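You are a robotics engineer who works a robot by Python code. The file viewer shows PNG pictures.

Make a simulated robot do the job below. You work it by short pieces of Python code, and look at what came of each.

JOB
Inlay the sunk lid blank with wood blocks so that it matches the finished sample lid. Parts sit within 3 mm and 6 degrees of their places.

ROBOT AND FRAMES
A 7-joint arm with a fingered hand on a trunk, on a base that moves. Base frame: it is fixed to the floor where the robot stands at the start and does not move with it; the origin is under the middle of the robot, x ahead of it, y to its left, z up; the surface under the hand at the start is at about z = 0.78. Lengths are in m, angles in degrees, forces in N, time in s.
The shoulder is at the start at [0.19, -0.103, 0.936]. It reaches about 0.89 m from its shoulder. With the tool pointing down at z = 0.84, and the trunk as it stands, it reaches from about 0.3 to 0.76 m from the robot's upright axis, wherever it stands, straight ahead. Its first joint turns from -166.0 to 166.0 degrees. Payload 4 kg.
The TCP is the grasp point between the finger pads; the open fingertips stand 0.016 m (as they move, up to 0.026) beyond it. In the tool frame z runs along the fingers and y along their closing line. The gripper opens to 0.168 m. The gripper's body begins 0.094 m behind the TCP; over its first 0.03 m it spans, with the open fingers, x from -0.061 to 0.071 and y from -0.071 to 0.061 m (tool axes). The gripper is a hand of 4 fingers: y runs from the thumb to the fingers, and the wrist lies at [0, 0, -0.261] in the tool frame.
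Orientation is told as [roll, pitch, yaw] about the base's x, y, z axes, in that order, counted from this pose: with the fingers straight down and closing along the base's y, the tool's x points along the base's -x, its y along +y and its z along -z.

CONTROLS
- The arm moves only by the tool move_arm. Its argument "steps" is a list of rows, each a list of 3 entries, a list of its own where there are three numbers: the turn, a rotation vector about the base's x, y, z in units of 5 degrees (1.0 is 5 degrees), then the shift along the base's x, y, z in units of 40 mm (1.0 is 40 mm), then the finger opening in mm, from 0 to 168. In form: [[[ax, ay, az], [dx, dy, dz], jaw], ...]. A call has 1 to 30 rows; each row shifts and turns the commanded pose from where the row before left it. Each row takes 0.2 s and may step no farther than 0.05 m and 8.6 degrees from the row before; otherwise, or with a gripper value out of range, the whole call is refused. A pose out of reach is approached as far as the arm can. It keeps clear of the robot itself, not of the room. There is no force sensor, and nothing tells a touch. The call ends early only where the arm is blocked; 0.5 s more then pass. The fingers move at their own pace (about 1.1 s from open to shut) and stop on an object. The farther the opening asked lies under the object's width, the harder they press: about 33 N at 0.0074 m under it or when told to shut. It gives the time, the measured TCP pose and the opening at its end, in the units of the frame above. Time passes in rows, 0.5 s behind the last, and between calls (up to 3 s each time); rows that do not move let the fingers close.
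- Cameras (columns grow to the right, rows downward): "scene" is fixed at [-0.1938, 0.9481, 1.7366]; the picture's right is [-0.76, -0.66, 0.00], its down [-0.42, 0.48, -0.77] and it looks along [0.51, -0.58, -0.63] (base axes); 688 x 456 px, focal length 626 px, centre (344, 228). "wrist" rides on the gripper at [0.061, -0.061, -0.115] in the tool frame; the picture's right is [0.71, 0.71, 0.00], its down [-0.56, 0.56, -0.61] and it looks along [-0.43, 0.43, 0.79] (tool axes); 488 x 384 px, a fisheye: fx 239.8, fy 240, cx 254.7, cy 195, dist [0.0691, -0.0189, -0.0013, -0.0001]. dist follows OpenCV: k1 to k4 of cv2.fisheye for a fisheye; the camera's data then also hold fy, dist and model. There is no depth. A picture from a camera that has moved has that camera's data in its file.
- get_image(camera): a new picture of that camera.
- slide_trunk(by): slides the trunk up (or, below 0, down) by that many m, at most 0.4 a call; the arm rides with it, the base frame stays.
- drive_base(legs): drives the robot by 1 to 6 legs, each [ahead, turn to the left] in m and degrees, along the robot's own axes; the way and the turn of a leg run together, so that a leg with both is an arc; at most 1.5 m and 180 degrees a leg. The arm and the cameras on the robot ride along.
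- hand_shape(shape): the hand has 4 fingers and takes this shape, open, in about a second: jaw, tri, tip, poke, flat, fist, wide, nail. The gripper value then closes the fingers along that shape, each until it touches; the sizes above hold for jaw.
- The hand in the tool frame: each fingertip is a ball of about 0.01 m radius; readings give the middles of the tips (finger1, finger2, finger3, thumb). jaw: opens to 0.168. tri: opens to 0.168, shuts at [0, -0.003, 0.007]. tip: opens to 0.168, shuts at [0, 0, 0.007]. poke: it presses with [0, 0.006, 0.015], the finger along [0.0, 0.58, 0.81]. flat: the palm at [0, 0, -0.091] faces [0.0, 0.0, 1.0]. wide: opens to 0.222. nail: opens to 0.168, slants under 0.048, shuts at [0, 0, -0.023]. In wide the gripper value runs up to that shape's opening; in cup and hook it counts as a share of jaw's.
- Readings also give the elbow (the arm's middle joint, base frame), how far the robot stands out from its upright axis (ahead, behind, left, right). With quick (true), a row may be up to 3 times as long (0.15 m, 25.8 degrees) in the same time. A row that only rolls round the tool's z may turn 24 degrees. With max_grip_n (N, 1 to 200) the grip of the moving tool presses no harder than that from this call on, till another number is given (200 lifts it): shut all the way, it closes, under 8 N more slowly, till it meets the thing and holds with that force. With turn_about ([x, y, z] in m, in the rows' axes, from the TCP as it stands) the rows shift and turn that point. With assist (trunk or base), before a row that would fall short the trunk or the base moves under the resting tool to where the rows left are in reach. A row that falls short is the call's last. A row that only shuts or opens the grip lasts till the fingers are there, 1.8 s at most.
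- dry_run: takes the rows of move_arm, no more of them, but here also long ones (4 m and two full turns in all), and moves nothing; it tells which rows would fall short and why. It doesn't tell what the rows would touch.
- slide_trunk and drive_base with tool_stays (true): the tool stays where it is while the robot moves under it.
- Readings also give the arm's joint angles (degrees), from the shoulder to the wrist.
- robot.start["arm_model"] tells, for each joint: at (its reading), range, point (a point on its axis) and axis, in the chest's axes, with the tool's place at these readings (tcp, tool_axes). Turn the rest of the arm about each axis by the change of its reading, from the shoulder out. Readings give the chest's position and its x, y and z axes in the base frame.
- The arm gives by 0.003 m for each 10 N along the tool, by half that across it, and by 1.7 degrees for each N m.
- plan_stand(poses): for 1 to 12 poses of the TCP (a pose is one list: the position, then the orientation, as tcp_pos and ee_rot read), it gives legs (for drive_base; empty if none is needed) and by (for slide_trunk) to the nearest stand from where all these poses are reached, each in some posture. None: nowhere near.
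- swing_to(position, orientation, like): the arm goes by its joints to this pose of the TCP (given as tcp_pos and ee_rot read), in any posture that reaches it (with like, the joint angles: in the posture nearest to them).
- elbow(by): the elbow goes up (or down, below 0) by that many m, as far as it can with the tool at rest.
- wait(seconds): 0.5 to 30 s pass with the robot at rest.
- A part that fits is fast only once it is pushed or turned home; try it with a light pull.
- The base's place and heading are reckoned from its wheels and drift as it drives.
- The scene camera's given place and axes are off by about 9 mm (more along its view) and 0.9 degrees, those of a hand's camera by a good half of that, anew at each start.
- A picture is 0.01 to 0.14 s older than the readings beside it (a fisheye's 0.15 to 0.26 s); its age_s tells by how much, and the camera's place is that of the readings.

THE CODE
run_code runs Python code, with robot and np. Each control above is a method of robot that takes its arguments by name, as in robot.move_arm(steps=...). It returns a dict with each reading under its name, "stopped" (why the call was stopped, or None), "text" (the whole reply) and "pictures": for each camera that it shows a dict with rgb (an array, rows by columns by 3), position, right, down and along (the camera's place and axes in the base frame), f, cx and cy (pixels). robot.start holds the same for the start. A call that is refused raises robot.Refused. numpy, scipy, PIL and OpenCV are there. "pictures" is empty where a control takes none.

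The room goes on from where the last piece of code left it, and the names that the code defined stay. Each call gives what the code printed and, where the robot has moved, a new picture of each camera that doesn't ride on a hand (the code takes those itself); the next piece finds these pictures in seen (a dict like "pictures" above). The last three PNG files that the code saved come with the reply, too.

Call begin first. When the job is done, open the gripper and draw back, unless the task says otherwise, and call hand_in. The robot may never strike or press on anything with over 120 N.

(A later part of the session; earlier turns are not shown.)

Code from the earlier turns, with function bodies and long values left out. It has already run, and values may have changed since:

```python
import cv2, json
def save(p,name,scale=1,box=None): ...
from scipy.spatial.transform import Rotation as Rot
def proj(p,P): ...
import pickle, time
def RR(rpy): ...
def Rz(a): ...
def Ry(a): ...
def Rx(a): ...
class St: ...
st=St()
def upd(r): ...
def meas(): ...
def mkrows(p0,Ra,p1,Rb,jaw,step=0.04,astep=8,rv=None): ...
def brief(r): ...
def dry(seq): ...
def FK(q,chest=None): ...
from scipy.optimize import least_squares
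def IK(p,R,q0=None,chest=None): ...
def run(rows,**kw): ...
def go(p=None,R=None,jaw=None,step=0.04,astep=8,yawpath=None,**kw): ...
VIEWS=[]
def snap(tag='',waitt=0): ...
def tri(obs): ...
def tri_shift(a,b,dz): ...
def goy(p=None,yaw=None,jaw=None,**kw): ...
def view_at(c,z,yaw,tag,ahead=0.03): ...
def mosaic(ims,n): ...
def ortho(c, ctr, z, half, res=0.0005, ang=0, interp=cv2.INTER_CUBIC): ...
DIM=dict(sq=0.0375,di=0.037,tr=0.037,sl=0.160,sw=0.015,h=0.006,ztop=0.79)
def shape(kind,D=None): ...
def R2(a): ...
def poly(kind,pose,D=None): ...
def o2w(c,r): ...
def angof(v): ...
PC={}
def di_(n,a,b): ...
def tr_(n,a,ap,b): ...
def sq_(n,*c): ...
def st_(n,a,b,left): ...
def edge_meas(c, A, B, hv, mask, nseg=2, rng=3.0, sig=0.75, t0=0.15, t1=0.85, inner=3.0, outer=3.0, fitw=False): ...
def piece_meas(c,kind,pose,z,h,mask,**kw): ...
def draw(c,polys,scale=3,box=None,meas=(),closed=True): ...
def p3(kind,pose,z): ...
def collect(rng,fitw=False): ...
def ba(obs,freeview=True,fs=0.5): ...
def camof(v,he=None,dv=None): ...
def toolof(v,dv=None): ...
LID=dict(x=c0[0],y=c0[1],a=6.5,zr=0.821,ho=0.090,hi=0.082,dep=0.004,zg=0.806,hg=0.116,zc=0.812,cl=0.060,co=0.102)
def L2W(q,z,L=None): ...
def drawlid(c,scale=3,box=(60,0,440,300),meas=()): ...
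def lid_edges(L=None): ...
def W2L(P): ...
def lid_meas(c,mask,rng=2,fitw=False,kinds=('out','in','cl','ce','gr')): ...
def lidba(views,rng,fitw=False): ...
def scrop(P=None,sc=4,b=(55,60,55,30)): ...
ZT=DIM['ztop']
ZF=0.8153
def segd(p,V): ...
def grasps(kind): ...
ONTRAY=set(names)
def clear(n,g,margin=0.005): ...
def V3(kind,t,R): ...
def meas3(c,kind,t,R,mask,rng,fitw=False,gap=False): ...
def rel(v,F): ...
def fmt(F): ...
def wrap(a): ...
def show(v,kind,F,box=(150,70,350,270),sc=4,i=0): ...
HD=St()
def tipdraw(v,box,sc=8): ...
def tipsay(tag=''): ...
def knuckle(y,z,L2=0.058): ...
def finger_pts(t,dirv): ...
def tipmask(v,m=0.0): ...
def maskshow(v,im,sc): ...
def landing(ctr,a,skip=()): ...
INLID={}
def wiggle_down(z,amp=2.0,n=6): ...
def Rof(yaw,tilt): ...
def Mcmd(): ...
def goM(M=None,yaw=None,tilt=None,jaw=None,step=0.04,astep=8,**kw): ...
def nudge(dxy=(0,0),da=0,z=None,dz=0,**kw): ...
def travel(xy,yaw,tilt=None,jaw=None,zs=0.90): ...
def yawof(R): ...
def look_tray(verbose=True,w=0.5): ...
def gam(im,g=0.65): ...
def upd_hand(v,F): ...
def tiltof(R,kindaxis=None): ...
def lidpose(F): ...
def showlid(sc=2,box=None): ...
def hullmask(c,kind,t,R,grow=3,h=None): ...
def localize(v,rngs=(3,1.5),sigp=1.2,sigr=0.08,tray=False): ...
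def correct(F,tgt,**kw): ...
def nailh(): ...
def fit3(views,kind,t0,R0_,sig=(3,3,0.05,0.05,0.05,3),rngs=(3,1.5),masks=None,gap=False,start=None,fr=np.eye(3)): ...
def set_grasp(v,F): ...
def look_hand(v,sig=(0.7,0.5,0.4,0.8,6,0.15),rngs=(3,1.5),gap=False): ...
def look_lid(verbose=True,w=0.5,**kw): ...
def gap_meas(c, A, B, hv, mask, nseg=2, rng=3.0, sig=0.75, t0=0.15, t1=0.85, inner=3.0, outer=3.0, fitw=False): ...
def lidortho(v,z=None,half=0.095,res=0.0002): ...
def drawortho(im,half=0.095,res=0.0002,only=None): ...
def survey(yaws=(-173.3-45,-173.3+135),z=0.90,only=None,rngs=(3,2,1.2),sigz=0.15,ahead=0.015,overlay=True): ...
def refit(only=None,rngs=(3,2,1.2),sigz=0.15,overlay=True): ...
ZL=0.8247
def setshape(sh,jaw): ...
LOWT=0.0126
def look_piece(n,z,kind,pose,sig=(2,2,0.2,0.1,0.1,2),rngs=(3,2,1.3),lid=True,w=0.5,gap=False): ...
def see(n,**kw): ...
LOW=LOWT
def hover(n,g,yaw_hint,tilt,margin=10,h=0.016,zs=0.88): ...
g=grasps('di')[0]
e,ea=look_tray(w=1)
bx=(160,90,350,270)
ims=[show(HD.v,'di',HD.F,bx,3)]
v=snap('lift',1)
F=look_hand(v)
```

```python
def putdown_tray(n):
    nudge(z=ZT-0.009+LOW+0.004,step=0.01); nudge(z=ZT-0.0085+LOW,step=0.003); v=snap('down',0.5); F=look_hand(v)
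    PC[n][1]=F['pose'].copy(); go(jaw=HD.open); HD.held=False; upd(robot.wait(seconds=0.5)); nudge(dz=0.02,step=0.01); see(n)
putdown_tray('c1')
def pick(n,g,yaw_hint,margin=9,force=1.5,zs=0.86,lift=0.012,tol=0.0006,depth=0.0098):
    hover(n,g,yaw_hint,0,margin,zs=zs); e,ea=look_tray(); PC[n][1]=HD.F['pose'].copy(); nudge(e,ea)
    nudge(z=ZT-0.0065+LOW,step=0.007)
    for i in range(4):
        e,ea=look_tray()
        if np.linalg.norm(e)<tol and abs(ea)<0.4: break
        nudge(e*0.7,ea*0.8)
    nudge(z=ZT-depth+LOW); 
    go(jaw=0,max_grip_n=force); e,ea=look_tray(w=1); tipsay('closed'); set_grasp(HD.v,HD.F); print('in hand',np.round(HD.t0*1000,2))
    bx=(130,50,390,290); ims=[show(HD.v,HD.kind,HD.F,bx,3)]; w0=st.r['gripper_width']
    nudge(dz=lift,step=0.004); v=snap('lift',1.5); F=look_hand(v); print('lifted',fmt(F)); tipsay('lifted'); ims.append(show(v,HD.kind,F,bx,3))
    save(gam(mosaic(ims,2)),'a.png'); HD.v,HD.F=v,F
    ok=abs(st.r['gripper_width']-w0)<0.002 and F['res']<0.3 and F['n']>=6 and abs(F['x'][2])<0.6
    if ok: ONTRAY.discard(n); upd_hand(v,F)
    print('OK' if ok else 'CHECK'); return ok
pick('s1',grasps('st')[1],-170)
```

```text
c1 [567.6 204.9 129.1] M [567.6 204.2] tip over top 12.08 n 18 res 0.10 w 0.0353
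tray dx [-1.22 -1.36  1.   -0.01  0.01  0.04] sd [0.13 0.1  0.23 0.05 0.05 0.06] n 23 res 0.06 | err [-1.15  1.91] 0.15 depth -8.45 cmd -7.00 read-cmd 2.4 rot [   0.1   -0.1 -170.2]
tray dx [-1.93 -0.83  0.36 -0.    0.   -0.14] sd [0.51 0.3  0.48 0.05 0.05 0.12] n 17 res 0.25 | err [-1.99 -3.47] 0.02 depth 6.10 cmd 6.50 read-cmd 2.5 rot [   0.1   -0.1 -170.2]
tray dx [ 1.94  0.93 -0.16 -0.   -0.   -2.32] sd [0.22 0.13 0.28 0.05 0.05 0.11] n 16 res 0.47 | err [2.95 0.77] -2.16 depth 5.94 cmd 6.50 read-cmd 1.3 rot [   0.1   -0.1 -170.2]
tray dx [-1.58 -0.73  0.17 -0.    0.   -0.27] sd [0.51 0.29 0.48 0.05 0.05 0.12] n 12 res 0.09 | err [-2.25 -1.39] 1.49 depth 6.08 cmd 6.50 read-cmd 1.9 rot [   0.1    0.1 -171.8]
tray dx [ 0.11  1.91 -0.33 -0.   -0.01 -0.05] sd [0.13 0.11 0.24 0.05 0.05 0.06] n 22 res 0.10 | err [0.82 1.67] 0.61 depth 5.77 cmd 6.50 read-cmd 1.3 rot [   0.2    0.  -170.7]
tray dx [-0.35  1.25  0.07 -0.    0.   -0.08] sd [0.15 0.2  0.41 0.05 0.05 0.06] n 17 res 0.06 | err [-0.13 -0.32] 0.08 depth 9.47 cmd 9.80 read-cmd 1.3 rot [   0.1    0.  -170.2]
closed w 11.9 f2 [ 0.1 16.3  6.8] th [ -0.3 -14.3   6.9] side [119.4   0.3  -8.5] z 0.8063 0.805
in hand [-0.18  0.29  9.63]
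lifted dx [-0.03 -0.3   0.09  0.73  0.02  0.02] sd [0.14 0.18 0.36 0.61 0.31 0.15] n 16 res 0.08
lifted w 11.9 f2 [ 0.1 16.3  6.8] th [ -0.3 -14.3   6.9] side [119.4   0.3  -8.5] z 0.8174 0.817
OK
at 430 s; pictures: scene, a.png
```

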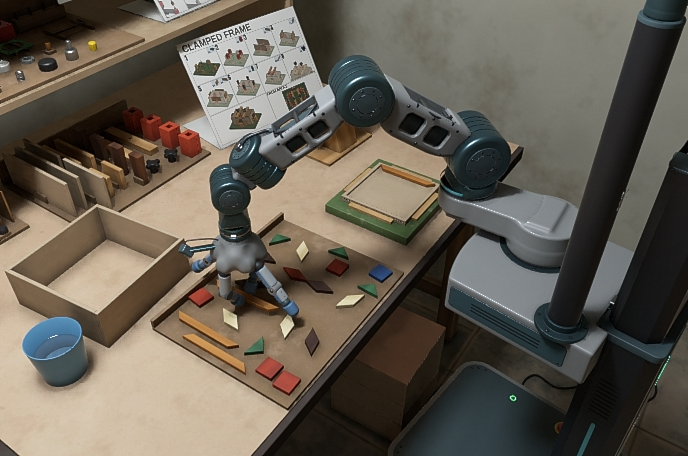

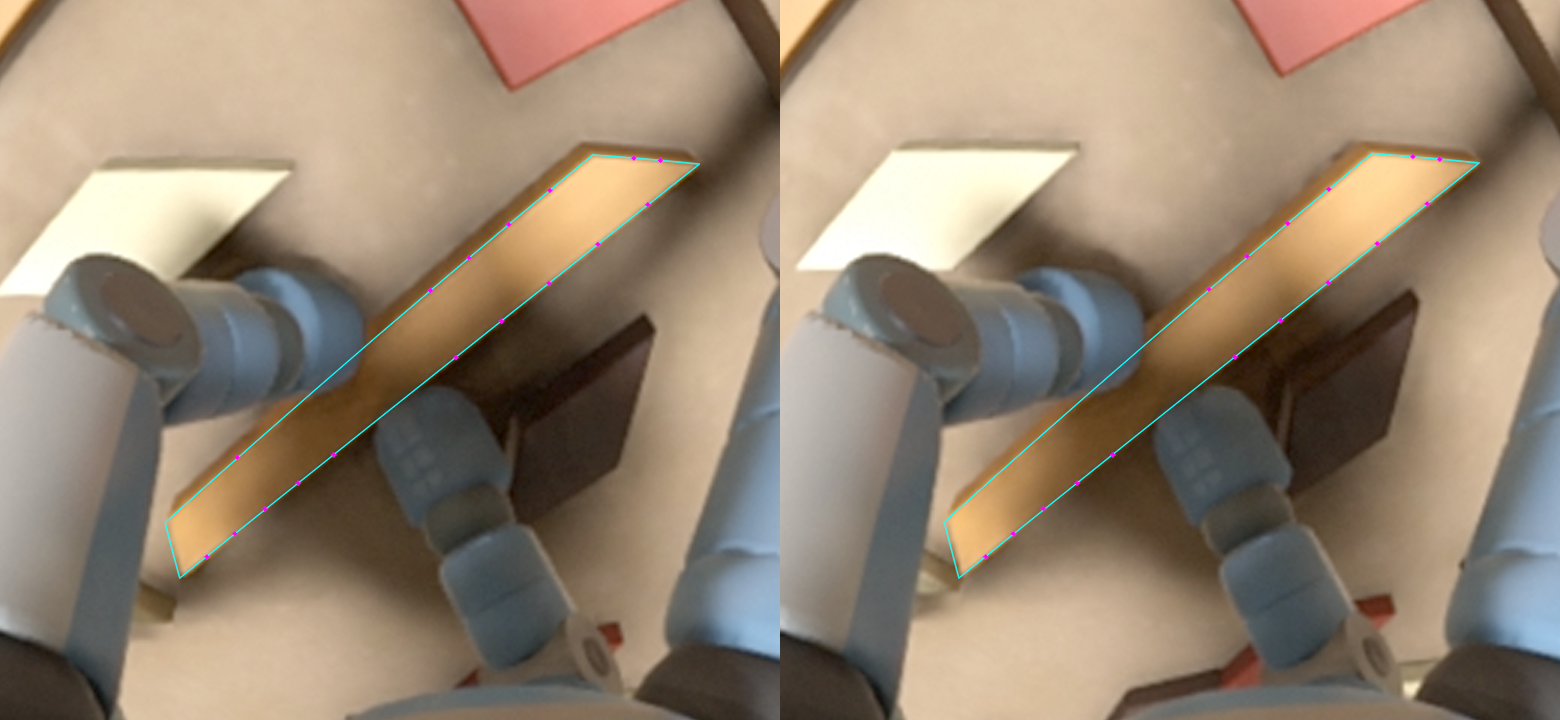

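```python
def grads(v):
    if 'g' not in v:
        im=cv2.GaussianBlur(np.sqrt(v['rgb'].astype(np.float32)+8),(0,0),0.7)
        v['g']=np.concatenate([cv2.Sobel(im,cv2.CV_32F,1,0,ksize=1),cv2.Sobel(im,cv2.CV_32F,0,1,ksize=1)],2)
    return v['g']
def coarse(v,kind,t,R,rad=4,angs=(0,),step=0.5,bottom=True):
    c=camof(v); G=grads(v); mk=tipmask(v); best=(-1,None)
    sh=np.arange(-rad,rad+1e-6,step)/1000; SH_=np.stack(np.meshgrid(sh,sh,[0],indexing='ij'),-1).reshape(-1,3)
    for a in angs:
        Ra=Rz(a)@R; V=V3(kind,t,Ra); P=[];D=[];Wt=[]
        for i in range(len(V)):
            A,B=V[i],V[(i+1)%len(V)]; L=np.linalg.norm(B-A); n=int(min(L,0.08)/0.003); ts=np.linspace(0.08,0.92,n); pts=A+ts[:,None]*(B-A); d=(B-A)/L
            P.append(pts); D+= [d]*n; Wt+=[1]*n
            if bottom and np.cross(d,[0,0,1])@(c['position']-(A+B)/2)>0.03: P.append(pts-[0,0,DIM['h']]); D+=[d]*n; Wt+=[0.5]*n
        P=np.vstack(P); D=np.array(D); Wt=np.array(Wt); u0=proj(c,P); tg=proj(c,P+D*1e-4)-u0; tg/=np.linalg.norm(tg,axis=1,keepdims=True)
        U=proj(c,(P[None]+SH_[:,None]).reshape(-1,3)).reshape(len(SH_),len(P),2).astype(np.float32)
        g=np.concatenate([cv2.remap(np.ascontiguousarray(G[...,k:k+3]),U[...,0],U[...,1],cv2.INTER_LINEAR) for k in (0,3)],-1)
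        ok=cv2.remap((~mk).astype(np.uint8),U[...,0],U[...,1],cv2.INTER_NEAREST)>0
        gn=np.linalg.norm(g[...,:3]*tg[None,:,1:2]-g[...,3:]*tg[None,:,0:1],axis=-1)
        sc=(np.sqrt(gn)*ok*Wt).sum(1)/((ok*Wt).sum(1)+5); i=np.argmax(sc)
        if sc[i]>best[0]: best=(sc[i],np.r_[SH_[i]*1000,0,0,a])
    return best[1]
def look_tray(verbose=True,w=0.5,rad=5,angs=(0,)):
    v=snap('pick_'+HD.n,w); kind,pose=PC[HD.n]; t,R=np.r_[pose[:2],ZT],Rz(pose[2])
    F=fit3(v,kind,t,R,sig=(4,4,0.5,0.05,0.05,3),rngs=(2.5,1.5),start=coarse(v,kind,t,R,rad,angs))
    p,R=toolof(v); ctr=F['t'][:2]+R2(F['pose'][2])@np.array(HD.g[0]); M=p+R@[0,0,st.mz]
    e=ctr-M[:2]; ea=wrap(F['pose'][2]+HD.g[1]-90-yawof(R)); HD.depth=F['t'][2]-M[2]+LOW
    if verbose: print('tray',fmt(F),'| err',np.round(e*1000,2),round(ea,2),'depth %.2f cmd %.2f'%(HD.depth*1000,(ZT-Mcmd()[2]+LOW)*1000))
    HD.v,HD.F=v,F
    return e,ea
for x in [x for x in VIEWS if x['tag']=='pick_s1']:
    kind,pose=PC['s1']; t,R=np.r_[pose[:2],ZT],Rz(pose[2]); s0=coarse(x,kind,t,R,6); F=fit3(x,kind,t,R,sig=(4,4,0.5,0.05,0.05,3),rngs=(2.5,1.5),start=s0); print(s0[:2],fmt(F),(x['tcp']-x['cmd'][0])*1000)
def carry(tgt,yaw_hint,h=0.016,zs=0.875):
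    # tgt: lid-frame pose (mm, mm, deg) of the held piece
    ay=wrap(angof((Rof(0,0)@HD.R0)[:2,0])); yaw=tgt[2]+LID['a']-ay; yaw=yaw_hint+wrap(yaw-yaw_hint)
    q=L2W(np.array(tgt[:2])/1000,0)[0,:2]-(Rof(yaw,0)@HD.t0)[:2]
    nudge(z=zs,step=0.015); goM([q[0],q[1],zs],yaw,0,step=0.03,astep=7); nudge(z=ZF+LOW+h+0.008,step=0.015); nudge(z=ZF+LOW+h,step=0.008)
    print('yaw',yaw,st.r['joint angles'],st.r['gripper_width'])
carry((0,72.6,180),7); F=look_lid(rngs=(3,1.5)); save(showlid(),'a.png')
```

```text
[ 0.  -0.5] dx [-0.01 -0.01  0.99 -0.01  0.01  0.  ] sd [0.13 0.1  0.23 0.05 0.05 0.06] n 23 res 0.06 [-0.0622 -3.2597  2.4449]
[0. 3.] dx [-0.3   2.63 -0.4  -0.   -0.01  0.03] sd [0.13 0.12 0.26 0.05 0.05 0.06] n 22 res 0.09 [-0.013  -2.0736  2.5449]
[0.  2.5] dx [-0.16  2.2  -0.48 -0.   -0.01  0.02] sd [0.13 0.11 0.24 0.05 0.05 0.06] n 22 res 0.10 [ 1.0817 -2.2475  1.3449]
[0.  2.5] dx [ 0.14  2.6  -0.36 -0.   -0.01 -0.14] sd [0.13 0.11 0.26 0.05 0.05 0.06] n 22 res 0.12 [-0.2818 -2.3878  1.9449]
[0. 2.] dx [ 0.11  1.92 -0.32 -0.   -0.01 -0.05] sd [0.13 0.11 0.24 0.05 0.05 0.06] n 22 res 0.10 [ 0.395  -0.5174  1.3449]
[-0.5  1. ] dx [-0.35  1.26  0.09 -0.    0.   -0.08] sd [0.15 0.2  0.41 0.05 0.05 0.06] n 17 res 0.05 [0.1191 0.0116 1.3449]
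yaw 6.59718084271276 [50.3, -70.3, 23.5, 121.9, 0.1, 34.7, -76.3] 0.012
lid: loc n27 sd[0.12 0.14 0.13] dv[ 1.8 -0.8  1.6] | dx [-0.01  0.18 -0.17 -0.9   0.04 -0.04] sd [0.17 0.17 0.37 0.71 0.36 0.15] n 13 res 0.09 
   pose [  2.07  71.51 179.66] bottom 17.74 tilts [0.1 1.2] nail 17.84 w 0.012 rot [-0.2  0.1  6.3]
at 439 s; pictures: scene, a.png
```

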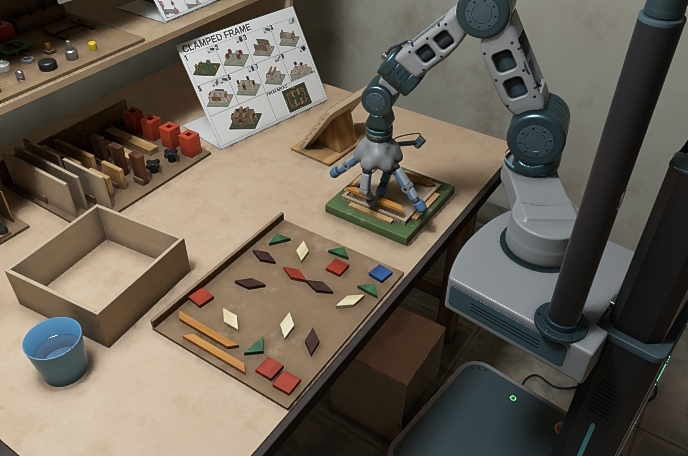

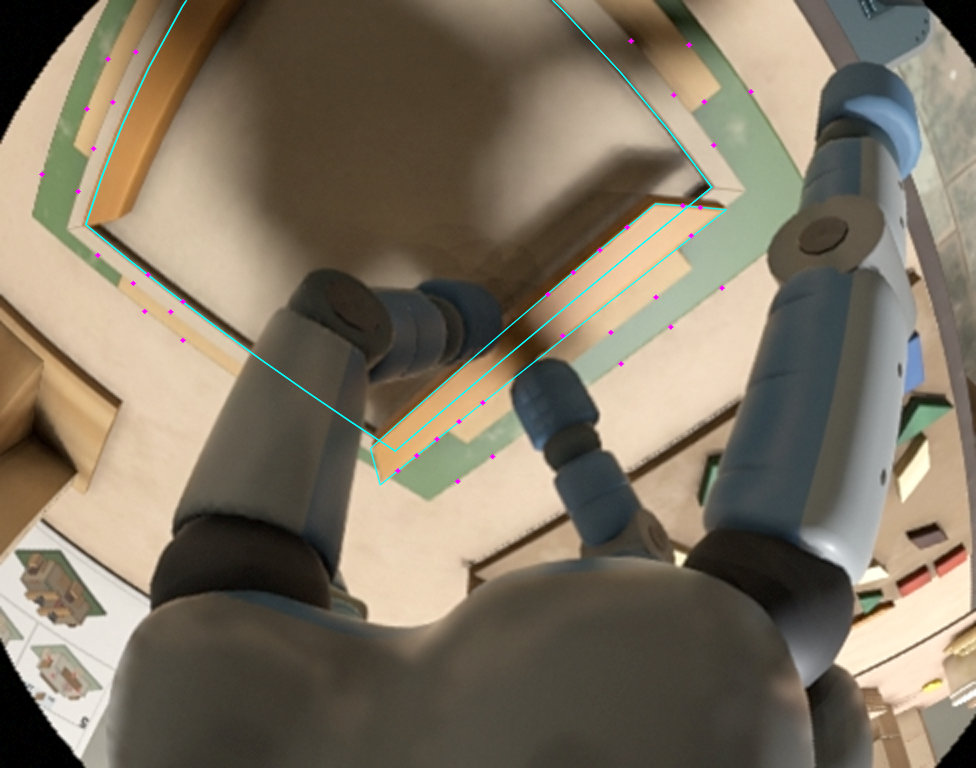

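```python
def toolof(v,dv=None):
    if 'Rm' not in v: v['Rm']=RR(v['rot'])
    p=0.7*v['cmd'][0]+0.3*v['tcp'] if np.linalg.norm(v['cmd'][0]-v['tcp'])<0.008 else v['tcp']; R=v['Rm']
    if dv is None: dv=v.get('dv')
    if dv is not None:
        p=p+dv[:3]; R=Rot.from_rotvec(dv[3:]).as_matrix()@R
    return p,R
def correct(F,tgt,gain=1.0,**kw):
    lp=lidpose(F); e=R2(LID['a'])@(np.array(tgt[:2])-lp[:2])/1000; ea=wrap(tgt[2]-lp[2])
    p,R=toolof(HD.v); M=p+R@[0,0,st.mz]; r_=F['t'][:2]-M[:2]; e=e-(R2(ea)@r_-r_)
    return nudge(e*gain,ea*gain,**kw)
def bottom(F): return (F['t'][2]-ZL)*1000
def servo(tgt,h,tol=0.3,atol=0.2,htol=0.4,n=8,gain=0.65,**kw):
    for i in range(n):
        F=look_lid(verbose=False,**kw); lp=lidpose(F); e=lp-np.array(tgt); e[2]=wrap(e[2]); eh=nailh()-h
        print('  servo err',np.round(e,2),'nail %.2f bottom %.2f'%(nailh(),bottom(F)),'tilt',np.round(tiltof(F['R']),1),'loc n%d'%len(HD.v['lob']),np.round(HD.v['sd'][:3],2),'fit',np.round(F['x'],1),'n%d res %.2f'%(F['n'],F['res']))
        if np.hypot(*e[:2])<tol and abs(e[2])<atol and abs(eh)<htol: return True
        if i<n-1: correct(F,tgt,gain if np.hypot(*e[:2])<1.5 else 0.85,dz=-eh/1000*(0.8 if abs(eh)<2 else 1),step=0.005)
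    return False
def release(tgt,extra=9,lift=0.02):
    a=showlid(); w=st.r['gripper_width']*1000
    go(jaw=max(w,HD.g[2]*1000-3)+extra); HD.held=False; upd(robot.wait(seconds=0.5))
    nudge(dz=lift,step=0.007); go(jaw=90)
    v=snap('rel',0.6); localize(v); P=np.r_[L2W(np.array(tgt[:2])/1000,0)[0,:2],ZL]
    F=fit3(v,HD.kind,P,Rz(LID['a']+tgt[2]),sig=(2,2,0.3,0.2,0.2,2),rngs=(3,2,1.3),gap=True); print('placed',fmt(F),np.round(lidpose(F),2)); HD.v,HD.F=v,F
    INLID[HD.n]=[HD.kind,F['pose'].copy()]
    save(np.hstack([a,showlid()]),'a.png'); return F
tgt=(0,72.5,180)
correct(F,tgt,dz=(9-nailh())/1000,step=0.005)
ok=servo(tgt,6.0,atol=0.15)
if ok: release(tgt)
```

```text
servo err [ 0.64 -0.5   0.19] nail 9.51 bottom 9.41 tilt [0.4 1. ] loc n27 [0.1  0.13 0.13] fit [-0.1  0.1 -0.2 -0.8  0.4 -0. ] n16 res 0.08
  servo err [-1.25  3.44  0.26] nail 1.97 bottom 1.98 tilt [0.2 0.1] loc n16 [0.17 0.21 0.22] fit [ 0.  -0.1 -0.1 -0.1  0.2  0. ] n16 res 0.05
  servo err [ 1.28 -4.73  0.24] nail 9.67 bottom 9.55 tilt [-0.3 -0.6] loc n31 [0.1  0.13 0.13] fit [ 0.1 -1.4 -0.2  0.8 -0.3  0.1] n16 res 0.17
  servo err [ 0.01  1.58 -0.3 ] nail 3.99 bottom 3.44 tilt [-3.3  0.6] loc n21 [0.17 0.2  0.21] fit [ 0.6 -1.9 -0.6 -0.4 -3.2 -0. ] n11 res 0.20
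  servo err [-5.08 -1.6  -0.19] nail 8.89 bottom 8.39 tilt [-3.1  0.7] loc n27 [0.29 0.14 0.15] fit [ 0.6 -1.7 -0.6 -0.4 -3.  -0. ] n11 res 0.22
  servo err [ 1.91 -0.99  0.26] nail 8.01 bottom 7.54 tilt [-2.3  0.7] loc n23 [0.1  0.16 0.19] fit [ 0.5 -1.6 -0.5 -0.3 -2.3 -0. ] n10 res 0.25
  servo err [0.8  1.93 0.18] nail 3.38 bottom 2.85 tilt [-2.2  0.7] loc n25 [0.12 0.19 0.21] fit [ 0.4 -1.7 -0.6 -0.4 -2.1 -0. ] n11 res 0.22
  servo err [ 0.67  1.69 -0.22] nail 3.61 bottom 3.13 tilt [-3.1  0.4] loc n25 [0.12 0.19 0.21] fit [ 0.3 -1.7 -0.5 -0.3 -3.1 -0. ] n11 res 0.22
at 449 s; pictures: scene
```

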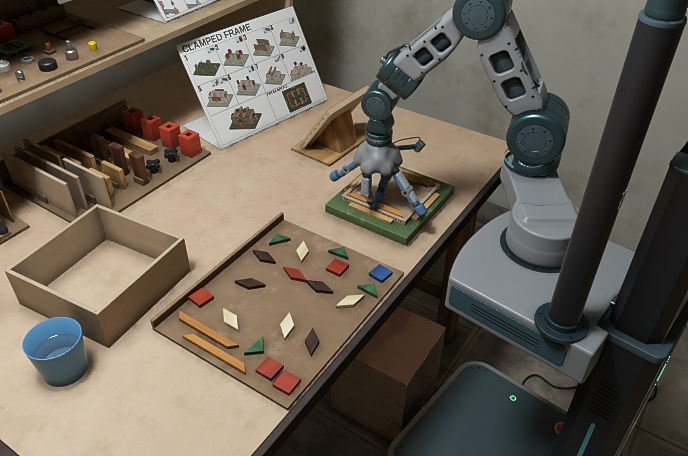

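```python
pv=[x for x in VIEWS if x['tag']=='place_s1']
for x in pv: print(np.round(x['dv'][:3]*1000,2),np.round(np.degrees(x['dv'][3:]),2),'read-cmd',np.round((x['tcp']-x['cmd'][0])*1000,1),'cmd',np.round(W2L(x['cmd'][0])[0]*1000,1),round((x['cmd'][0][2]-st.mz-LOW-ZF)*1000,1),x['rot'])
save(np.hstack([gam(drawlid(camof(x),2,(0,0,488,300),x['lob']),0.8) for x in (pv[2],pv[-1])]),'a.png')
```

```text
[ 1.77 -0.8   1.6 ] [ 0.03 -0.01 -0.  ] read-cmd [ 1.5 -0.6  0.8] cmd [-0.2 72.3] 16.0 [-0.2  0.1  6.3]
[ 2.29 -1.11  1.71] [ 0.03 -0.01  0.01] read-cmd [ 2.3 -0.7  2.1] cmd [-2.2 73.3] 7.2 [-0.1  0.   6.8]
[ 0.47  2.06 -2.21] [ 0.06 -0.03  0.05] read-cmd [1.6 0.8 1.8] cmd [-2.7 73.6] 3.6 [0.  0.  6.8]
[ 2.38 -1.23  1.29] [ 0.02 -0.02 -0.03] read-cmd [ 1.4 -0.7  2.3] cmd [-1.6 70.7] 7.7 [-0.1  0.   6.8]
[ 0.86  1.42 -1.09] [ 0.05 -0.    0.03] read-cmd [ 3.2 -0.7  3.6] cmd [-2.7 74.7] 4.0 [-0.1 -0.1  6.3]
[-3.18 -1.34  1.86] [ 0.01 -0.01  0.04] read-cmd [ 0.5 -0.1  3.4] cmd [-2.7 73.4] 6.0 [-0.2 -0.1  6.4]
[-0.08 -0.98  3.33] [-0.   -0.07  0.1 ] read-cmd [-0.2 -3.   5.2] cmd [ 1.6 74.7] 3.1 [-0.2  0.1  6.8]
[-0.29  1.39  0.14] [0.13 0.02 0.11] read-cmd [ 1.3 -3.5  7.1] cmd [-0.  75.6] 1.1 [-0.3 -0.2  6.7]
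[ 0.12  2.3  -1.5 ] [0.15 0.03 0.1 ] read-cmd [ 1.9 -2.   4.6] cmd [-0.7 73.9] 3.7 [-0.1  0.   6.3]
at 449 s; pictures: a.png
```

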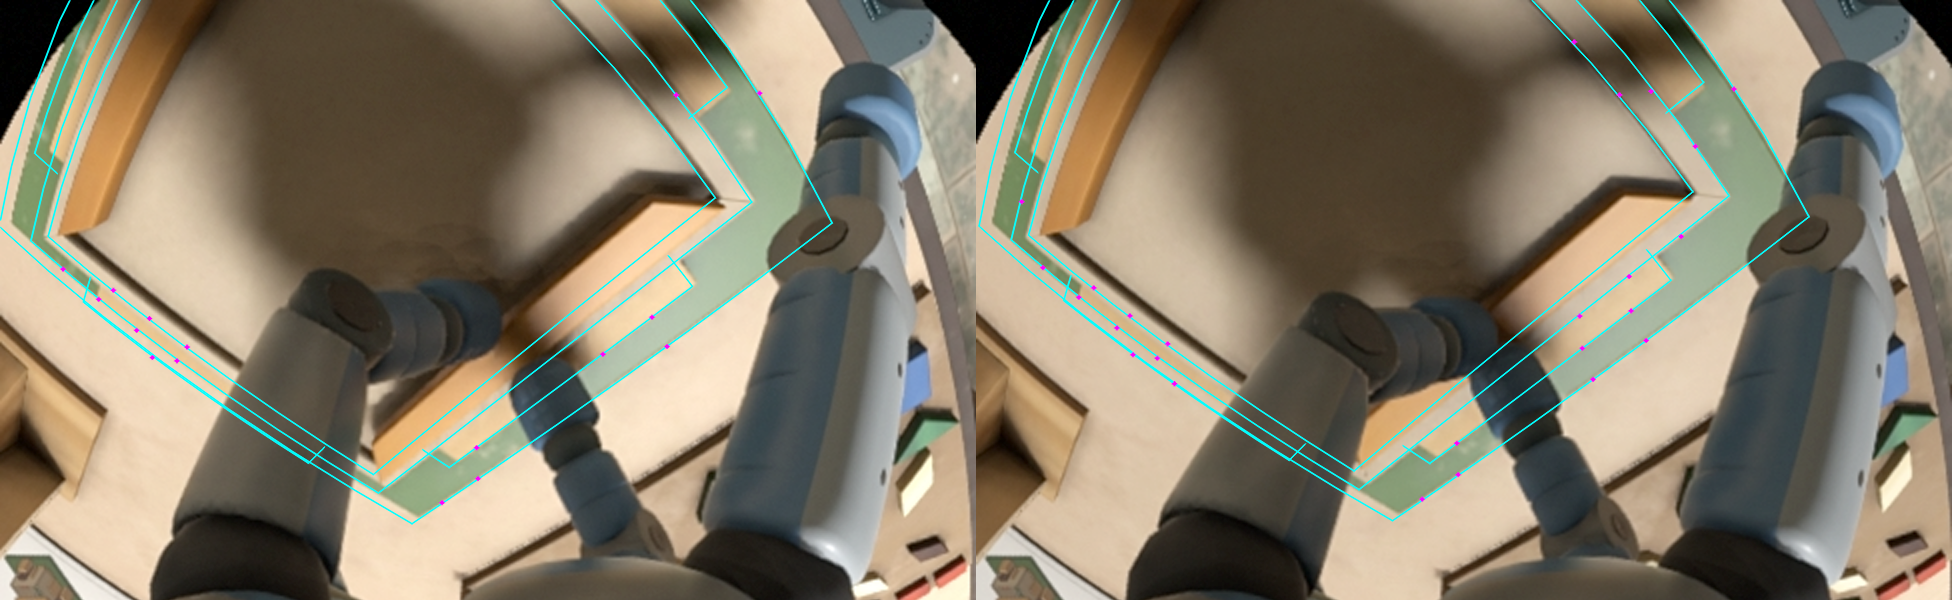

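```python
HD.held=False; nudge(dz=0.025,step=0.008); go(jaw=60)
def snap(tag='',waitt=0,rebase=0.3):
    if waitt: upd(robot.wait(seconds=waitt))
    g=robot.get_image(camera='wrist'); p=dict(g['pictures']['wrist'])
    p['tcp']=np.array(st.r['tcp_pos']); p['rot']=np.array(st.r['ee_rot']); p['tag']=tag; p['tips']=st.r['fingertips']; p['q']=st.r['joint angles']; p['w']=st.r['gripper_width']
    if np.linalg.norm(p['tcp']-getattr(st,'last',np.zeros(3)))>0.0003: st.p=st.p+rebase*(p['tcp']-st.p)
    st.last=p['tcp']; p['cmd']=(st.p.copy(),st.R.copy())
    VIEWS.append(p)
    for old in VIEWS[:-60]: old.pop('g',None)
    return p
def lid_samples(c):
    P=[];D=[]
    for k,A,B,h in lid_edges():
        L=np.linalg.norm(B-A); d=(B-A)/L
        for t in np.linspace(0.1,0.9,3) if k=='ce' else np.linspace(0.03,0.97,24):
            X=A+t*(B-A)
            if k in('cl','ce','gr'):
                e=c['position']-X; Y=X+e*(LID['zr']-X[2])/e[2]
                if np.abs(W2L(Y)).max()<LID['ho']+0.002: continue
            P.append(X); D.append(d)
    return np.array(P),np.array(D)
def coarse_lid(v,mask,rad=4):
    v['dv']=np.zeros(6); c=camof(v); G=grads(v); P,D=lid_samples(c)
    u0=proj(c,P); ui=np.round(u0).astype(int); ok=(ui[:,0]>0)&(ui[:,0]<487)&(ui[:,1]>0)&(ui[:,1]<383); mk=cv2.dilate(mask.astype(np.uint8),np.ones((7,7)))>0
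    ok[ok]=~mk[ui[ok,1],ui[ok,0]]; P,D,u0=P[ok],D[ok],u0[ok]
    if len(P)<8: return np.zeros(3)
    tg=proj(c,P+D*1e-4)-u0; tg/=np.linalg.norm(tg,axis=1,keepdims=True); m=np.c_[tg[:,1],-tg[:,0]]
    ss=np.arange(-20,20.01,0.25); X=(u0[:,None]+ss[None,:,None]*m[:,None]).astype(np.float32)
    g=np.concatenate([cv2.remap(np.ascontiguousarray(G[...,k:k+3]),X[...,0],X[...,1],cv2.INTER_LINEAR) for k in (0,3)],-1)
    gn=np.linalg.norm(g[...,:3]*m[:,None,0:1]+g[...,3:]*m[:,None,1:2],axis=-1); gn=gn/(gn+1.0)
    J=np.stack([np.sum((proj(c,P-np.eye(3)[k]*1e-3)-u0)*m,1) for k in range(3)],1)
    sh=np.arange(-rad,rad+1e-6,0.5); S=np.stack(np.meshgrid(sh,sh,sh,indexing='ij'),-1).reshape(-1,3)
    idx=np.clip(np.round((S@J.T+20)/0.25).astype(int),0,len(ss)-1); sc=gn[np.arange(len(P))[None],idx].mean(1)-0.001*(S**2).sum(1)
    i=np.argmax(sc); far=np.linalg.norm(S-S[i],axis=1)>2.2; v['marg']=(round(float(sc[i]),2),round(float(sc[far].max()),2))
    return S[i]
def localize(v,rngs=(2.5,1.5),sigp=2.0,sigr=0.08,rad=4):
    mask=tipmask(v).copy(); v['dv']=np.zeros(6); p0,R=toolof(v)
    if HD.held: mask|=hullmask(camof(v),HD.kind,p0+R@HD.t,R@HD.R,2)
    def pm():
        mk=mask.copy()
        for m,(k,po) in INLID.items(): mk|=hullmask(camof(v),k,np.r_[po[:2],ZL],Rz(po[2]),0)
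        return mk
    s0=coarse_lid(v,pm(),rad); v['dv']=np.r_[s0/1000,0,0,0]; mask=pm()
    for rg in rngs:
        c=camof(v); ob=lid_meas(c,mask,rg)
        if len(ob)<3: v['lob']=ob; v['sd']=np.full(6,9.); v['lres']=9; return p0
        P=np.array([o['P'] for o in ob]);U=np.array([o['u'] for o in ob]);M=np.array([o['m'] for o in ob]);sd=np.hypot([o['sd'] for o in ob],0.2)
        def f(x):
            r=np.sum((proj(camof(v,None,x/1000),P)-U)*M,1)/sd; r=np.sign(r)*np.sqrt(np.log1p((r/2)**2))*2
            return np.r_[r,x[:3]/sigp,x[3:]/(1000*np.radians(sigr))]
        s=least_squares(f,v['dv']*1000,method='lm'); v['dv']=s.x/1000
    v['lob']=ob; v['sd']=np.sqrt(np.diag(np.linalg.inv(s.jac.T@s.jac))); v['lres']=float(np.median(abs(np.sum((proj(camof(v),P)-U)*M,1))))
    return toolof(v)[0]
HD.held=True
for x in pv:
    t=time.time(); p=localize(x,rad=6); print(np.round(x['dv'][:3]*1000,2),x['marg'],len(x['lob']),round(x['lres'],2),'vis-read',np.round((p-x['tcp'])*1000,1),'lid',np.round(W2L(p)[0]*1000,1),round((p[2]-st.mz-LOW-ZF)*1000,1),'w',np.array(x['tips'])[[1,3],1],round(time.time()-t,2))
HD.held=False
INLID['s1']=['st',np.r_[L2W([0,0.0725],0)[0,:2],LID['a']+180]]
survey(yaws=(LID['a']-45,LID['a']-135),rngs=(4,3,2,1.2),sigz=1)
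```

```text
[ 1.79 -0.82  1.63] (0.67, 0.58) 28 0.2 vis-read [ 0.7 -0.4  1.1] lid [ 1.9 71. ] 17.9 w [ 0.0163 -0.0143] 1.09
[ 2.29 -1.16  1.72] (0.66, 0.56) 32 0.17 vis-read [ 0.7 -0.7  0.2] lid [ 0.5 71.6] 9.5 w [ 0.0163 -0.0143] 1.54
[ 2.52 -0.72  2.21] (0.65, 0.55) 31 0.12 vis-read [ 1.4 -1.3  1. ] lid [ 0.3 72.8] 6.4 w [ 0.0158 -0.0143] 0.95
[ 2.43 -1.28  1.35] (0.66, 0.55) 32 0.16 vis-read [ 1.4 -0.8 -0.3] lid [ 1.1 68.9] 9.7 w [ 0.0137 -0.0147] 0.57
[ 2.79 -1.56  3.76] (0.63, 0.54) 30 0.18 vis-read [ 0.6 -1.1  1.2] lid [ 0.8 72.5] 8.8 w [ 0.0084 -0.0074] 0.92
[ 3.2  -0.64  1.75] (0.64, 0.56) 30 0.12 vis-read [ 2.8 -0.6 -0.6] lid [ 0.5 72.3] 8.8 w [ 0.0084 -0.0073] 0.49
[ 0.   -1.39  3.86] (0.64, 0.55) 31 0.16 vis-read [0.1 0.7 0.2] lid [ 1.3 72.5] 8.5 w [ 0.0084 -0.0073] 0.56
[ 1.11 -1.72  5.24] (0.63, 0.53) 32 0.17 vis-read [0.2 0.7 0.3] lid [ 1.2 72.7] 8.5 w [ 0.0084 -0.0073] 0.55
[ 1.53 -0.71  3.5 ] (0.63, 0.52) 33 0.19 vis-read [0.2 0.7 0.3] lid [ 1.2 72.4] 8.6 w [ 0.0084 -0.0073] 0.56
s4 [  0.69 -72.02   0.06] dz 0.47 sd [0.21 0.15 0.13] n 54 res 0.21 
s1 [  1.09  73.29 179.83] dz 0.57 sd [0.17 0.04 0.05] n 56 res 0.08
at 458 s; pictures: scene, s.png
```

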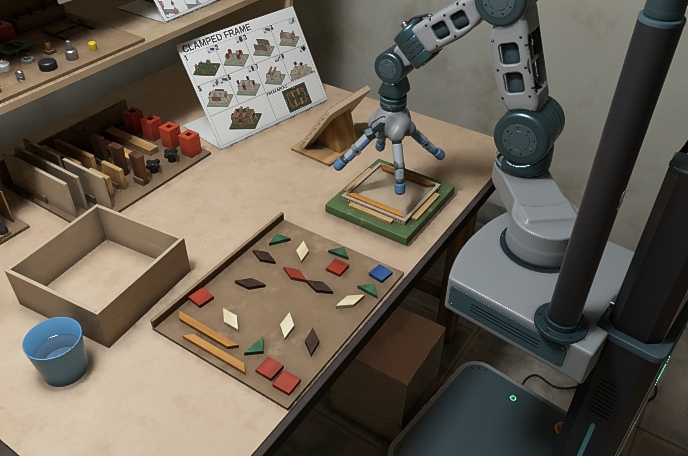

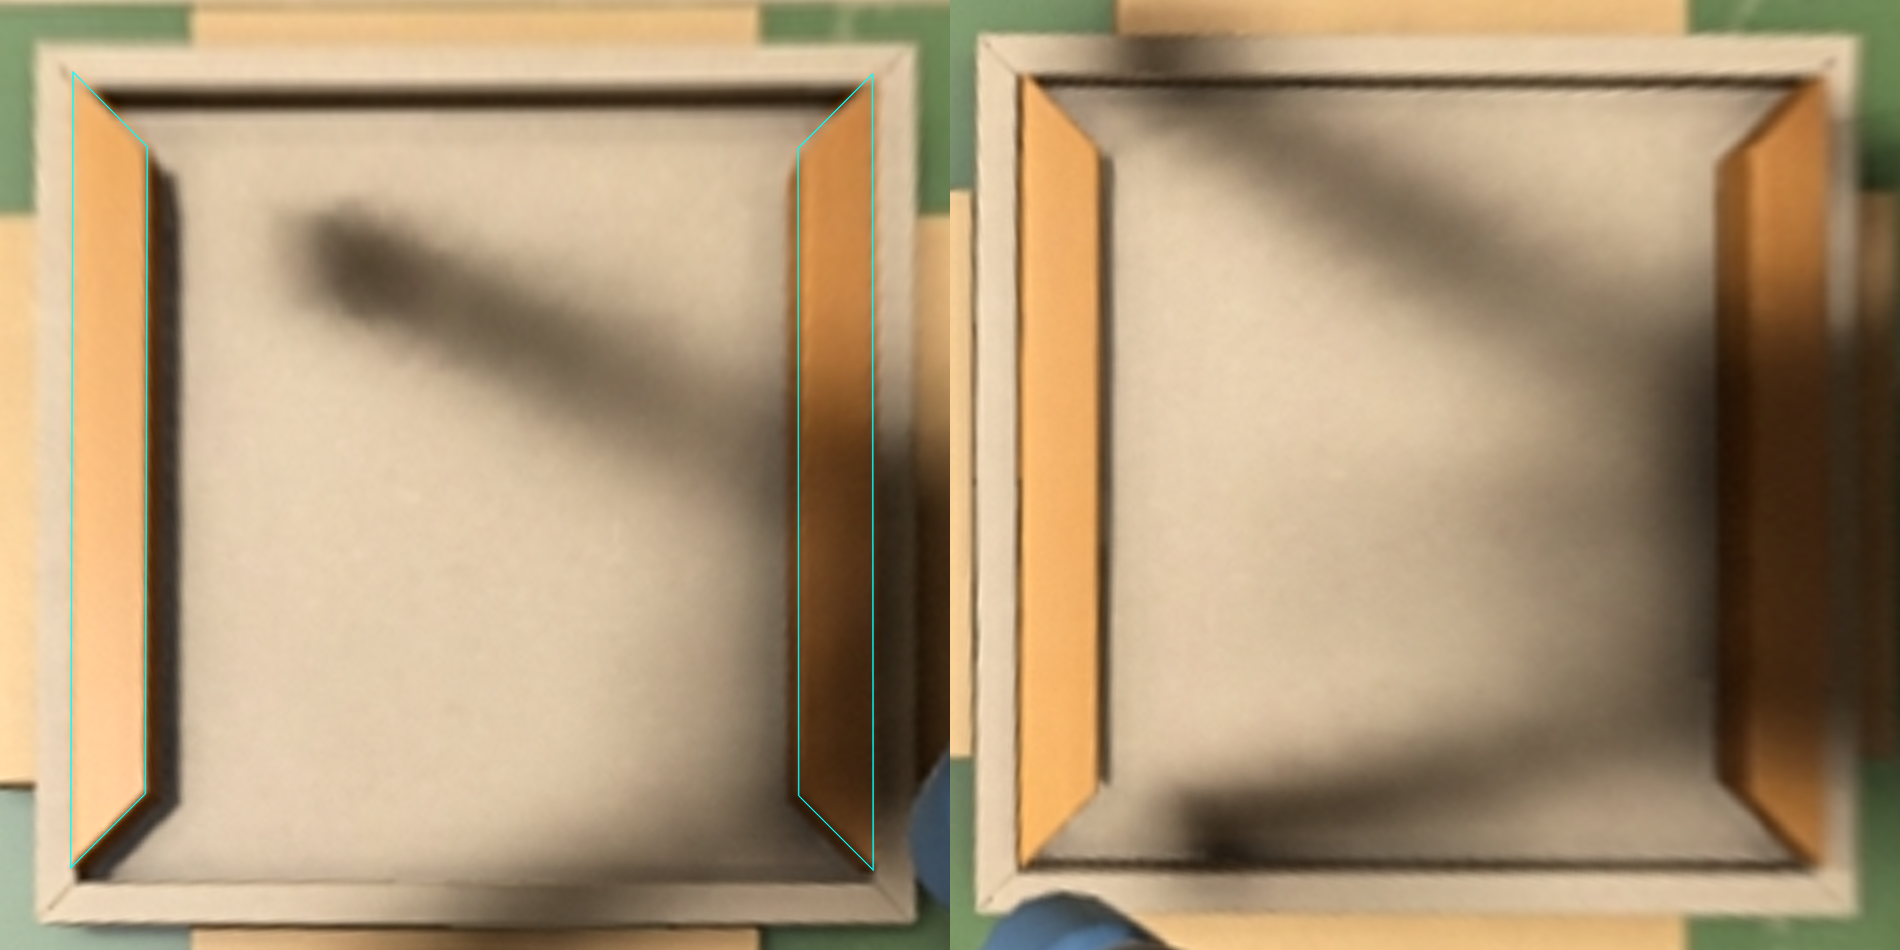

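```python
ZL=0.8249
st.m=np.array([0,0,st.mz])
def Mcmd(): return st.p+st.R@st.m
def goM(M=None,yaw=None,tilt=None,jaw=None,step=0.04,astep=8,**kw):
    M0=Mcmd(); M=M0 if M is None else np.array(M,float); yaw=st.yaw if yaw is None else yaw; tilt=st.tilt if tilt is None else tilt; jaw=st.jaw if jaw is None else jaw
    ang=np.hypot(yaw-st.yaw,tilt-st.tilt)
    n=int(max(1,np.ceil((np.linalg.norm(M-M0)+np.radians(ang)*np.hypot(*st.m[:2]))/step-1e-9),np.ceil(ang/astep-1e-9)))
    rows=[]; p,R=st.p,st.R
    for i in range(1,n+1):
        s=i/n; R1=Rof(st.yaw+(yaw-st.yaw)*s,st.tilt+(tilt-st.tilt)*s); p1=M0+(M-M0)*s-R1@st.m
        rows.append([list(map(float,Rot.from_matrix(R1@R.T).as_rotvec(degrees=True)/5)),list(map(float,(p1-p)/0.04)),float(jaw)]); p,R=p1,R1
    st.p,st.R,st.yaw,st.tilt,st.jaw=p,R,float(yaw),float(tilt),jaw
    return run(rows,**kw)
def setshape(sh,jaw):
    upd(robot.hand_shape(shape=sh)); st.shape=sh; st.mz={'nail':-0.0233,'tip':0.0065,'poke':0.007,'jaw':0.0065,'wide':0.0065}[sh]; st.m=np.array([0,0,st.mz]); go(jaw=jaw)
def padtool(xy,yaw,z=0.875):
    # side finger 1 of the nail shape as a soft pad
    if st.shape!='nail':
        M=Mcmd(); goM([M[0],M[1],max(M[2],0.88)],step=0.015); setshape('nail',22); go(jaw=32)
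    pad=np.array([0.124,0,-0.0126])
    if st.m[0]==0:
        P=np.r_[xy,z]-Rof(yaw,-4)@(pad-st.m); goM(P,yaw,-4); st.m=pad
    else: travel(xy,yaw,-4,zs=z)
def unpad():
    M=Mcmd(); goM([M[0],M[1],max(M[2],0.87)],step=0.012); st.m=np.array([0,0,st.mz]); goM(Mcmd()+[0,0,0.01],tilt=0)
def see_lid(n,w=0.5,rngs=(3,2,1.3),sig=(2,2,0.15,0.1,0.1,2),upd_=True):
    v=snap('see_'+n,w); localize(v); k,po=INLID[n]
    F=fit3(v,k,np.r_[po[:2],ZL],Rz(po[2]),sig=sig,rngs=rngs,gap=True); HD.v,HD.F,HD.kind=v,F,k
    p,R=toolof(v); HD.M=p+R@(np.array(v['tips'][0]) if st.m[0] else st.m)
    if upd_: INLID[n][1]=F['pose'].copy()
    print(n,np.round(lidpose(F),2),'sd',np.round(F['sd'][[0,1,5]],2),'n',F['n'],'| M',np.round(W2L(HD.M)[0]*1000,1),'z %.1f'%((HD.M[2]-ZL)*1000),'tip',v['tips'][0],'loc',len(v['lob']),v['marg'],v['rot'])
    return F
po=INLID['s4'][1]; padtool(po[:2],LID['a']+45); nudge(z=ZL+0.0102+0.005,step=0.015); F=see_lid('s4')
nudge(F['t'][:2]-HD.M[:2],dz=-(HD.M[2]-ZL-0.0102)-0.002,step=0.003); F=see_lid('s4')
save(showlid(),'a.png')
```

```text
s4 [  1.85 -72.33  -0.16] sd [0.21 0.11 0.14] n 11 | M [  1.9 -72.5] z 14.9 tip [0.1243, -0.0001, -0.0119] loc 19 (0.6, 0.58) [-0.1 -3.6 51.7]
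s4 [  1.55 -71.98  -0.02] sd [0.31 0.27 0.34] n 8 | M [  1.5 -72.2] z 10.8 tip [0.1253, -0.0002, -0.0136] loc 17 (0.61, 0.6) [-0.2 -3.3 51.7]
at 470 s; pictures: scene, a.png
```

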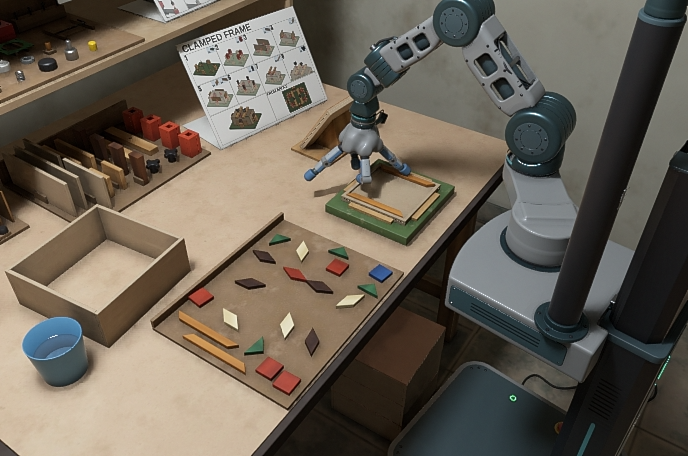

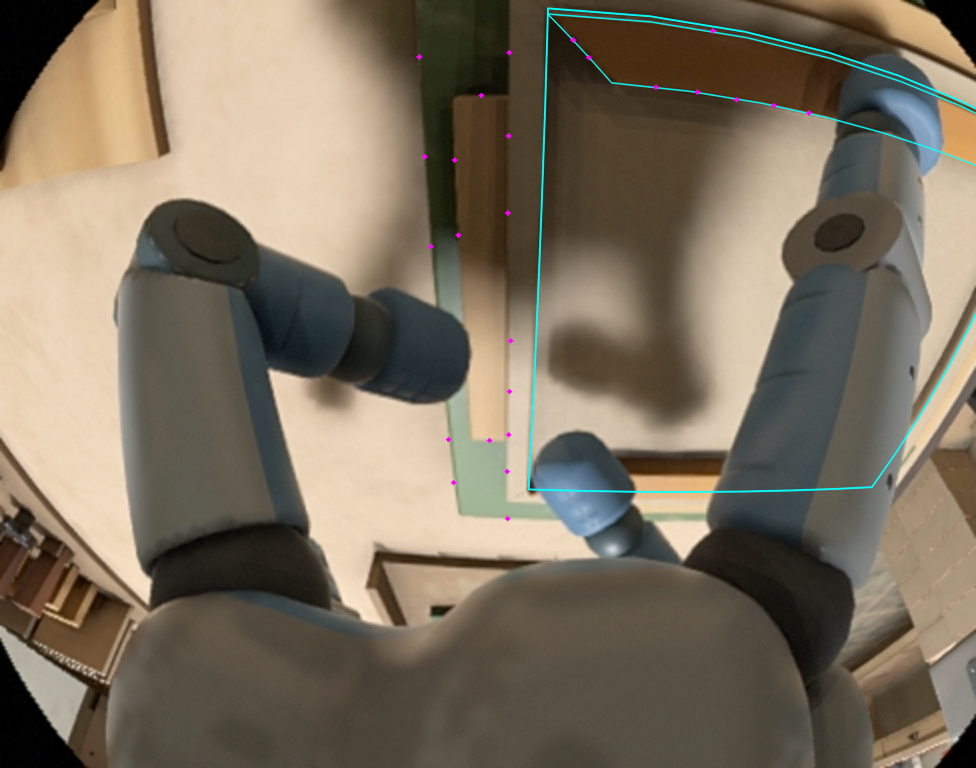

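```python
for d in ([-0.0005,-0.001],[-0.0005,-0.001],[-0.0003,-0.001]):
    nudge(R2(LID['a'])@np.array(d)); F=see_lid('s4')
nudge(dz=0.007,step=0.004); F=see_lid('s4')
unpad(); survey(yaws=(LID['a']+45,LID['a']-135),sigz=0.3)
```

```text
s4 [  1.62 -71.58   0.09] sd [0.21 0.18 0.24] n 12 | M [  3.5 -71.1] z 9.2 tip [0.1214, -0.0006, -0.0122] loc 17 (0.65, 0.64) [-0.1 -3.3 51.5]
s4 [  1.16 -72.72   0.18] sd [0.27 0.19 0.28] n 8 | M [  2.1 -73. ] z 11.7 tip [0.123, -0.0001, -0.0136] loc 18 (0.62, 0.59) [-0.3 -3.2 51.6]
s4 [  1.06 -73.05   0.19] sd [0.27 0.19 0.31] n 7 | M [  1.3 -74.3] z 10.5 tip [0.1234, 0.0002, -0.0121] loc 18 (0.61, 0.59) [-0.1 -3.2 51.5]
s4 [  1.35 -72.91  -0.03] sd [0.26 0.18 0.26] n 7 | M [  1.  -74.9] z 15.2 tip [0.1239, 0.0003, -0.0117] loc 18 (0.61, 0.58) [-0.1 -3.7 51.7]
s4 [  0.9  -72.76  -0.01] dz -0.31 sd [0.17 0.05 0.07] n 55 res 0.13 
s1 [  0.99  73.14 179.93] dz 0.26 sd [0.18 0.04 0.06] n 54 res 0.15
at 485 s; pictures: scene, s.png
```

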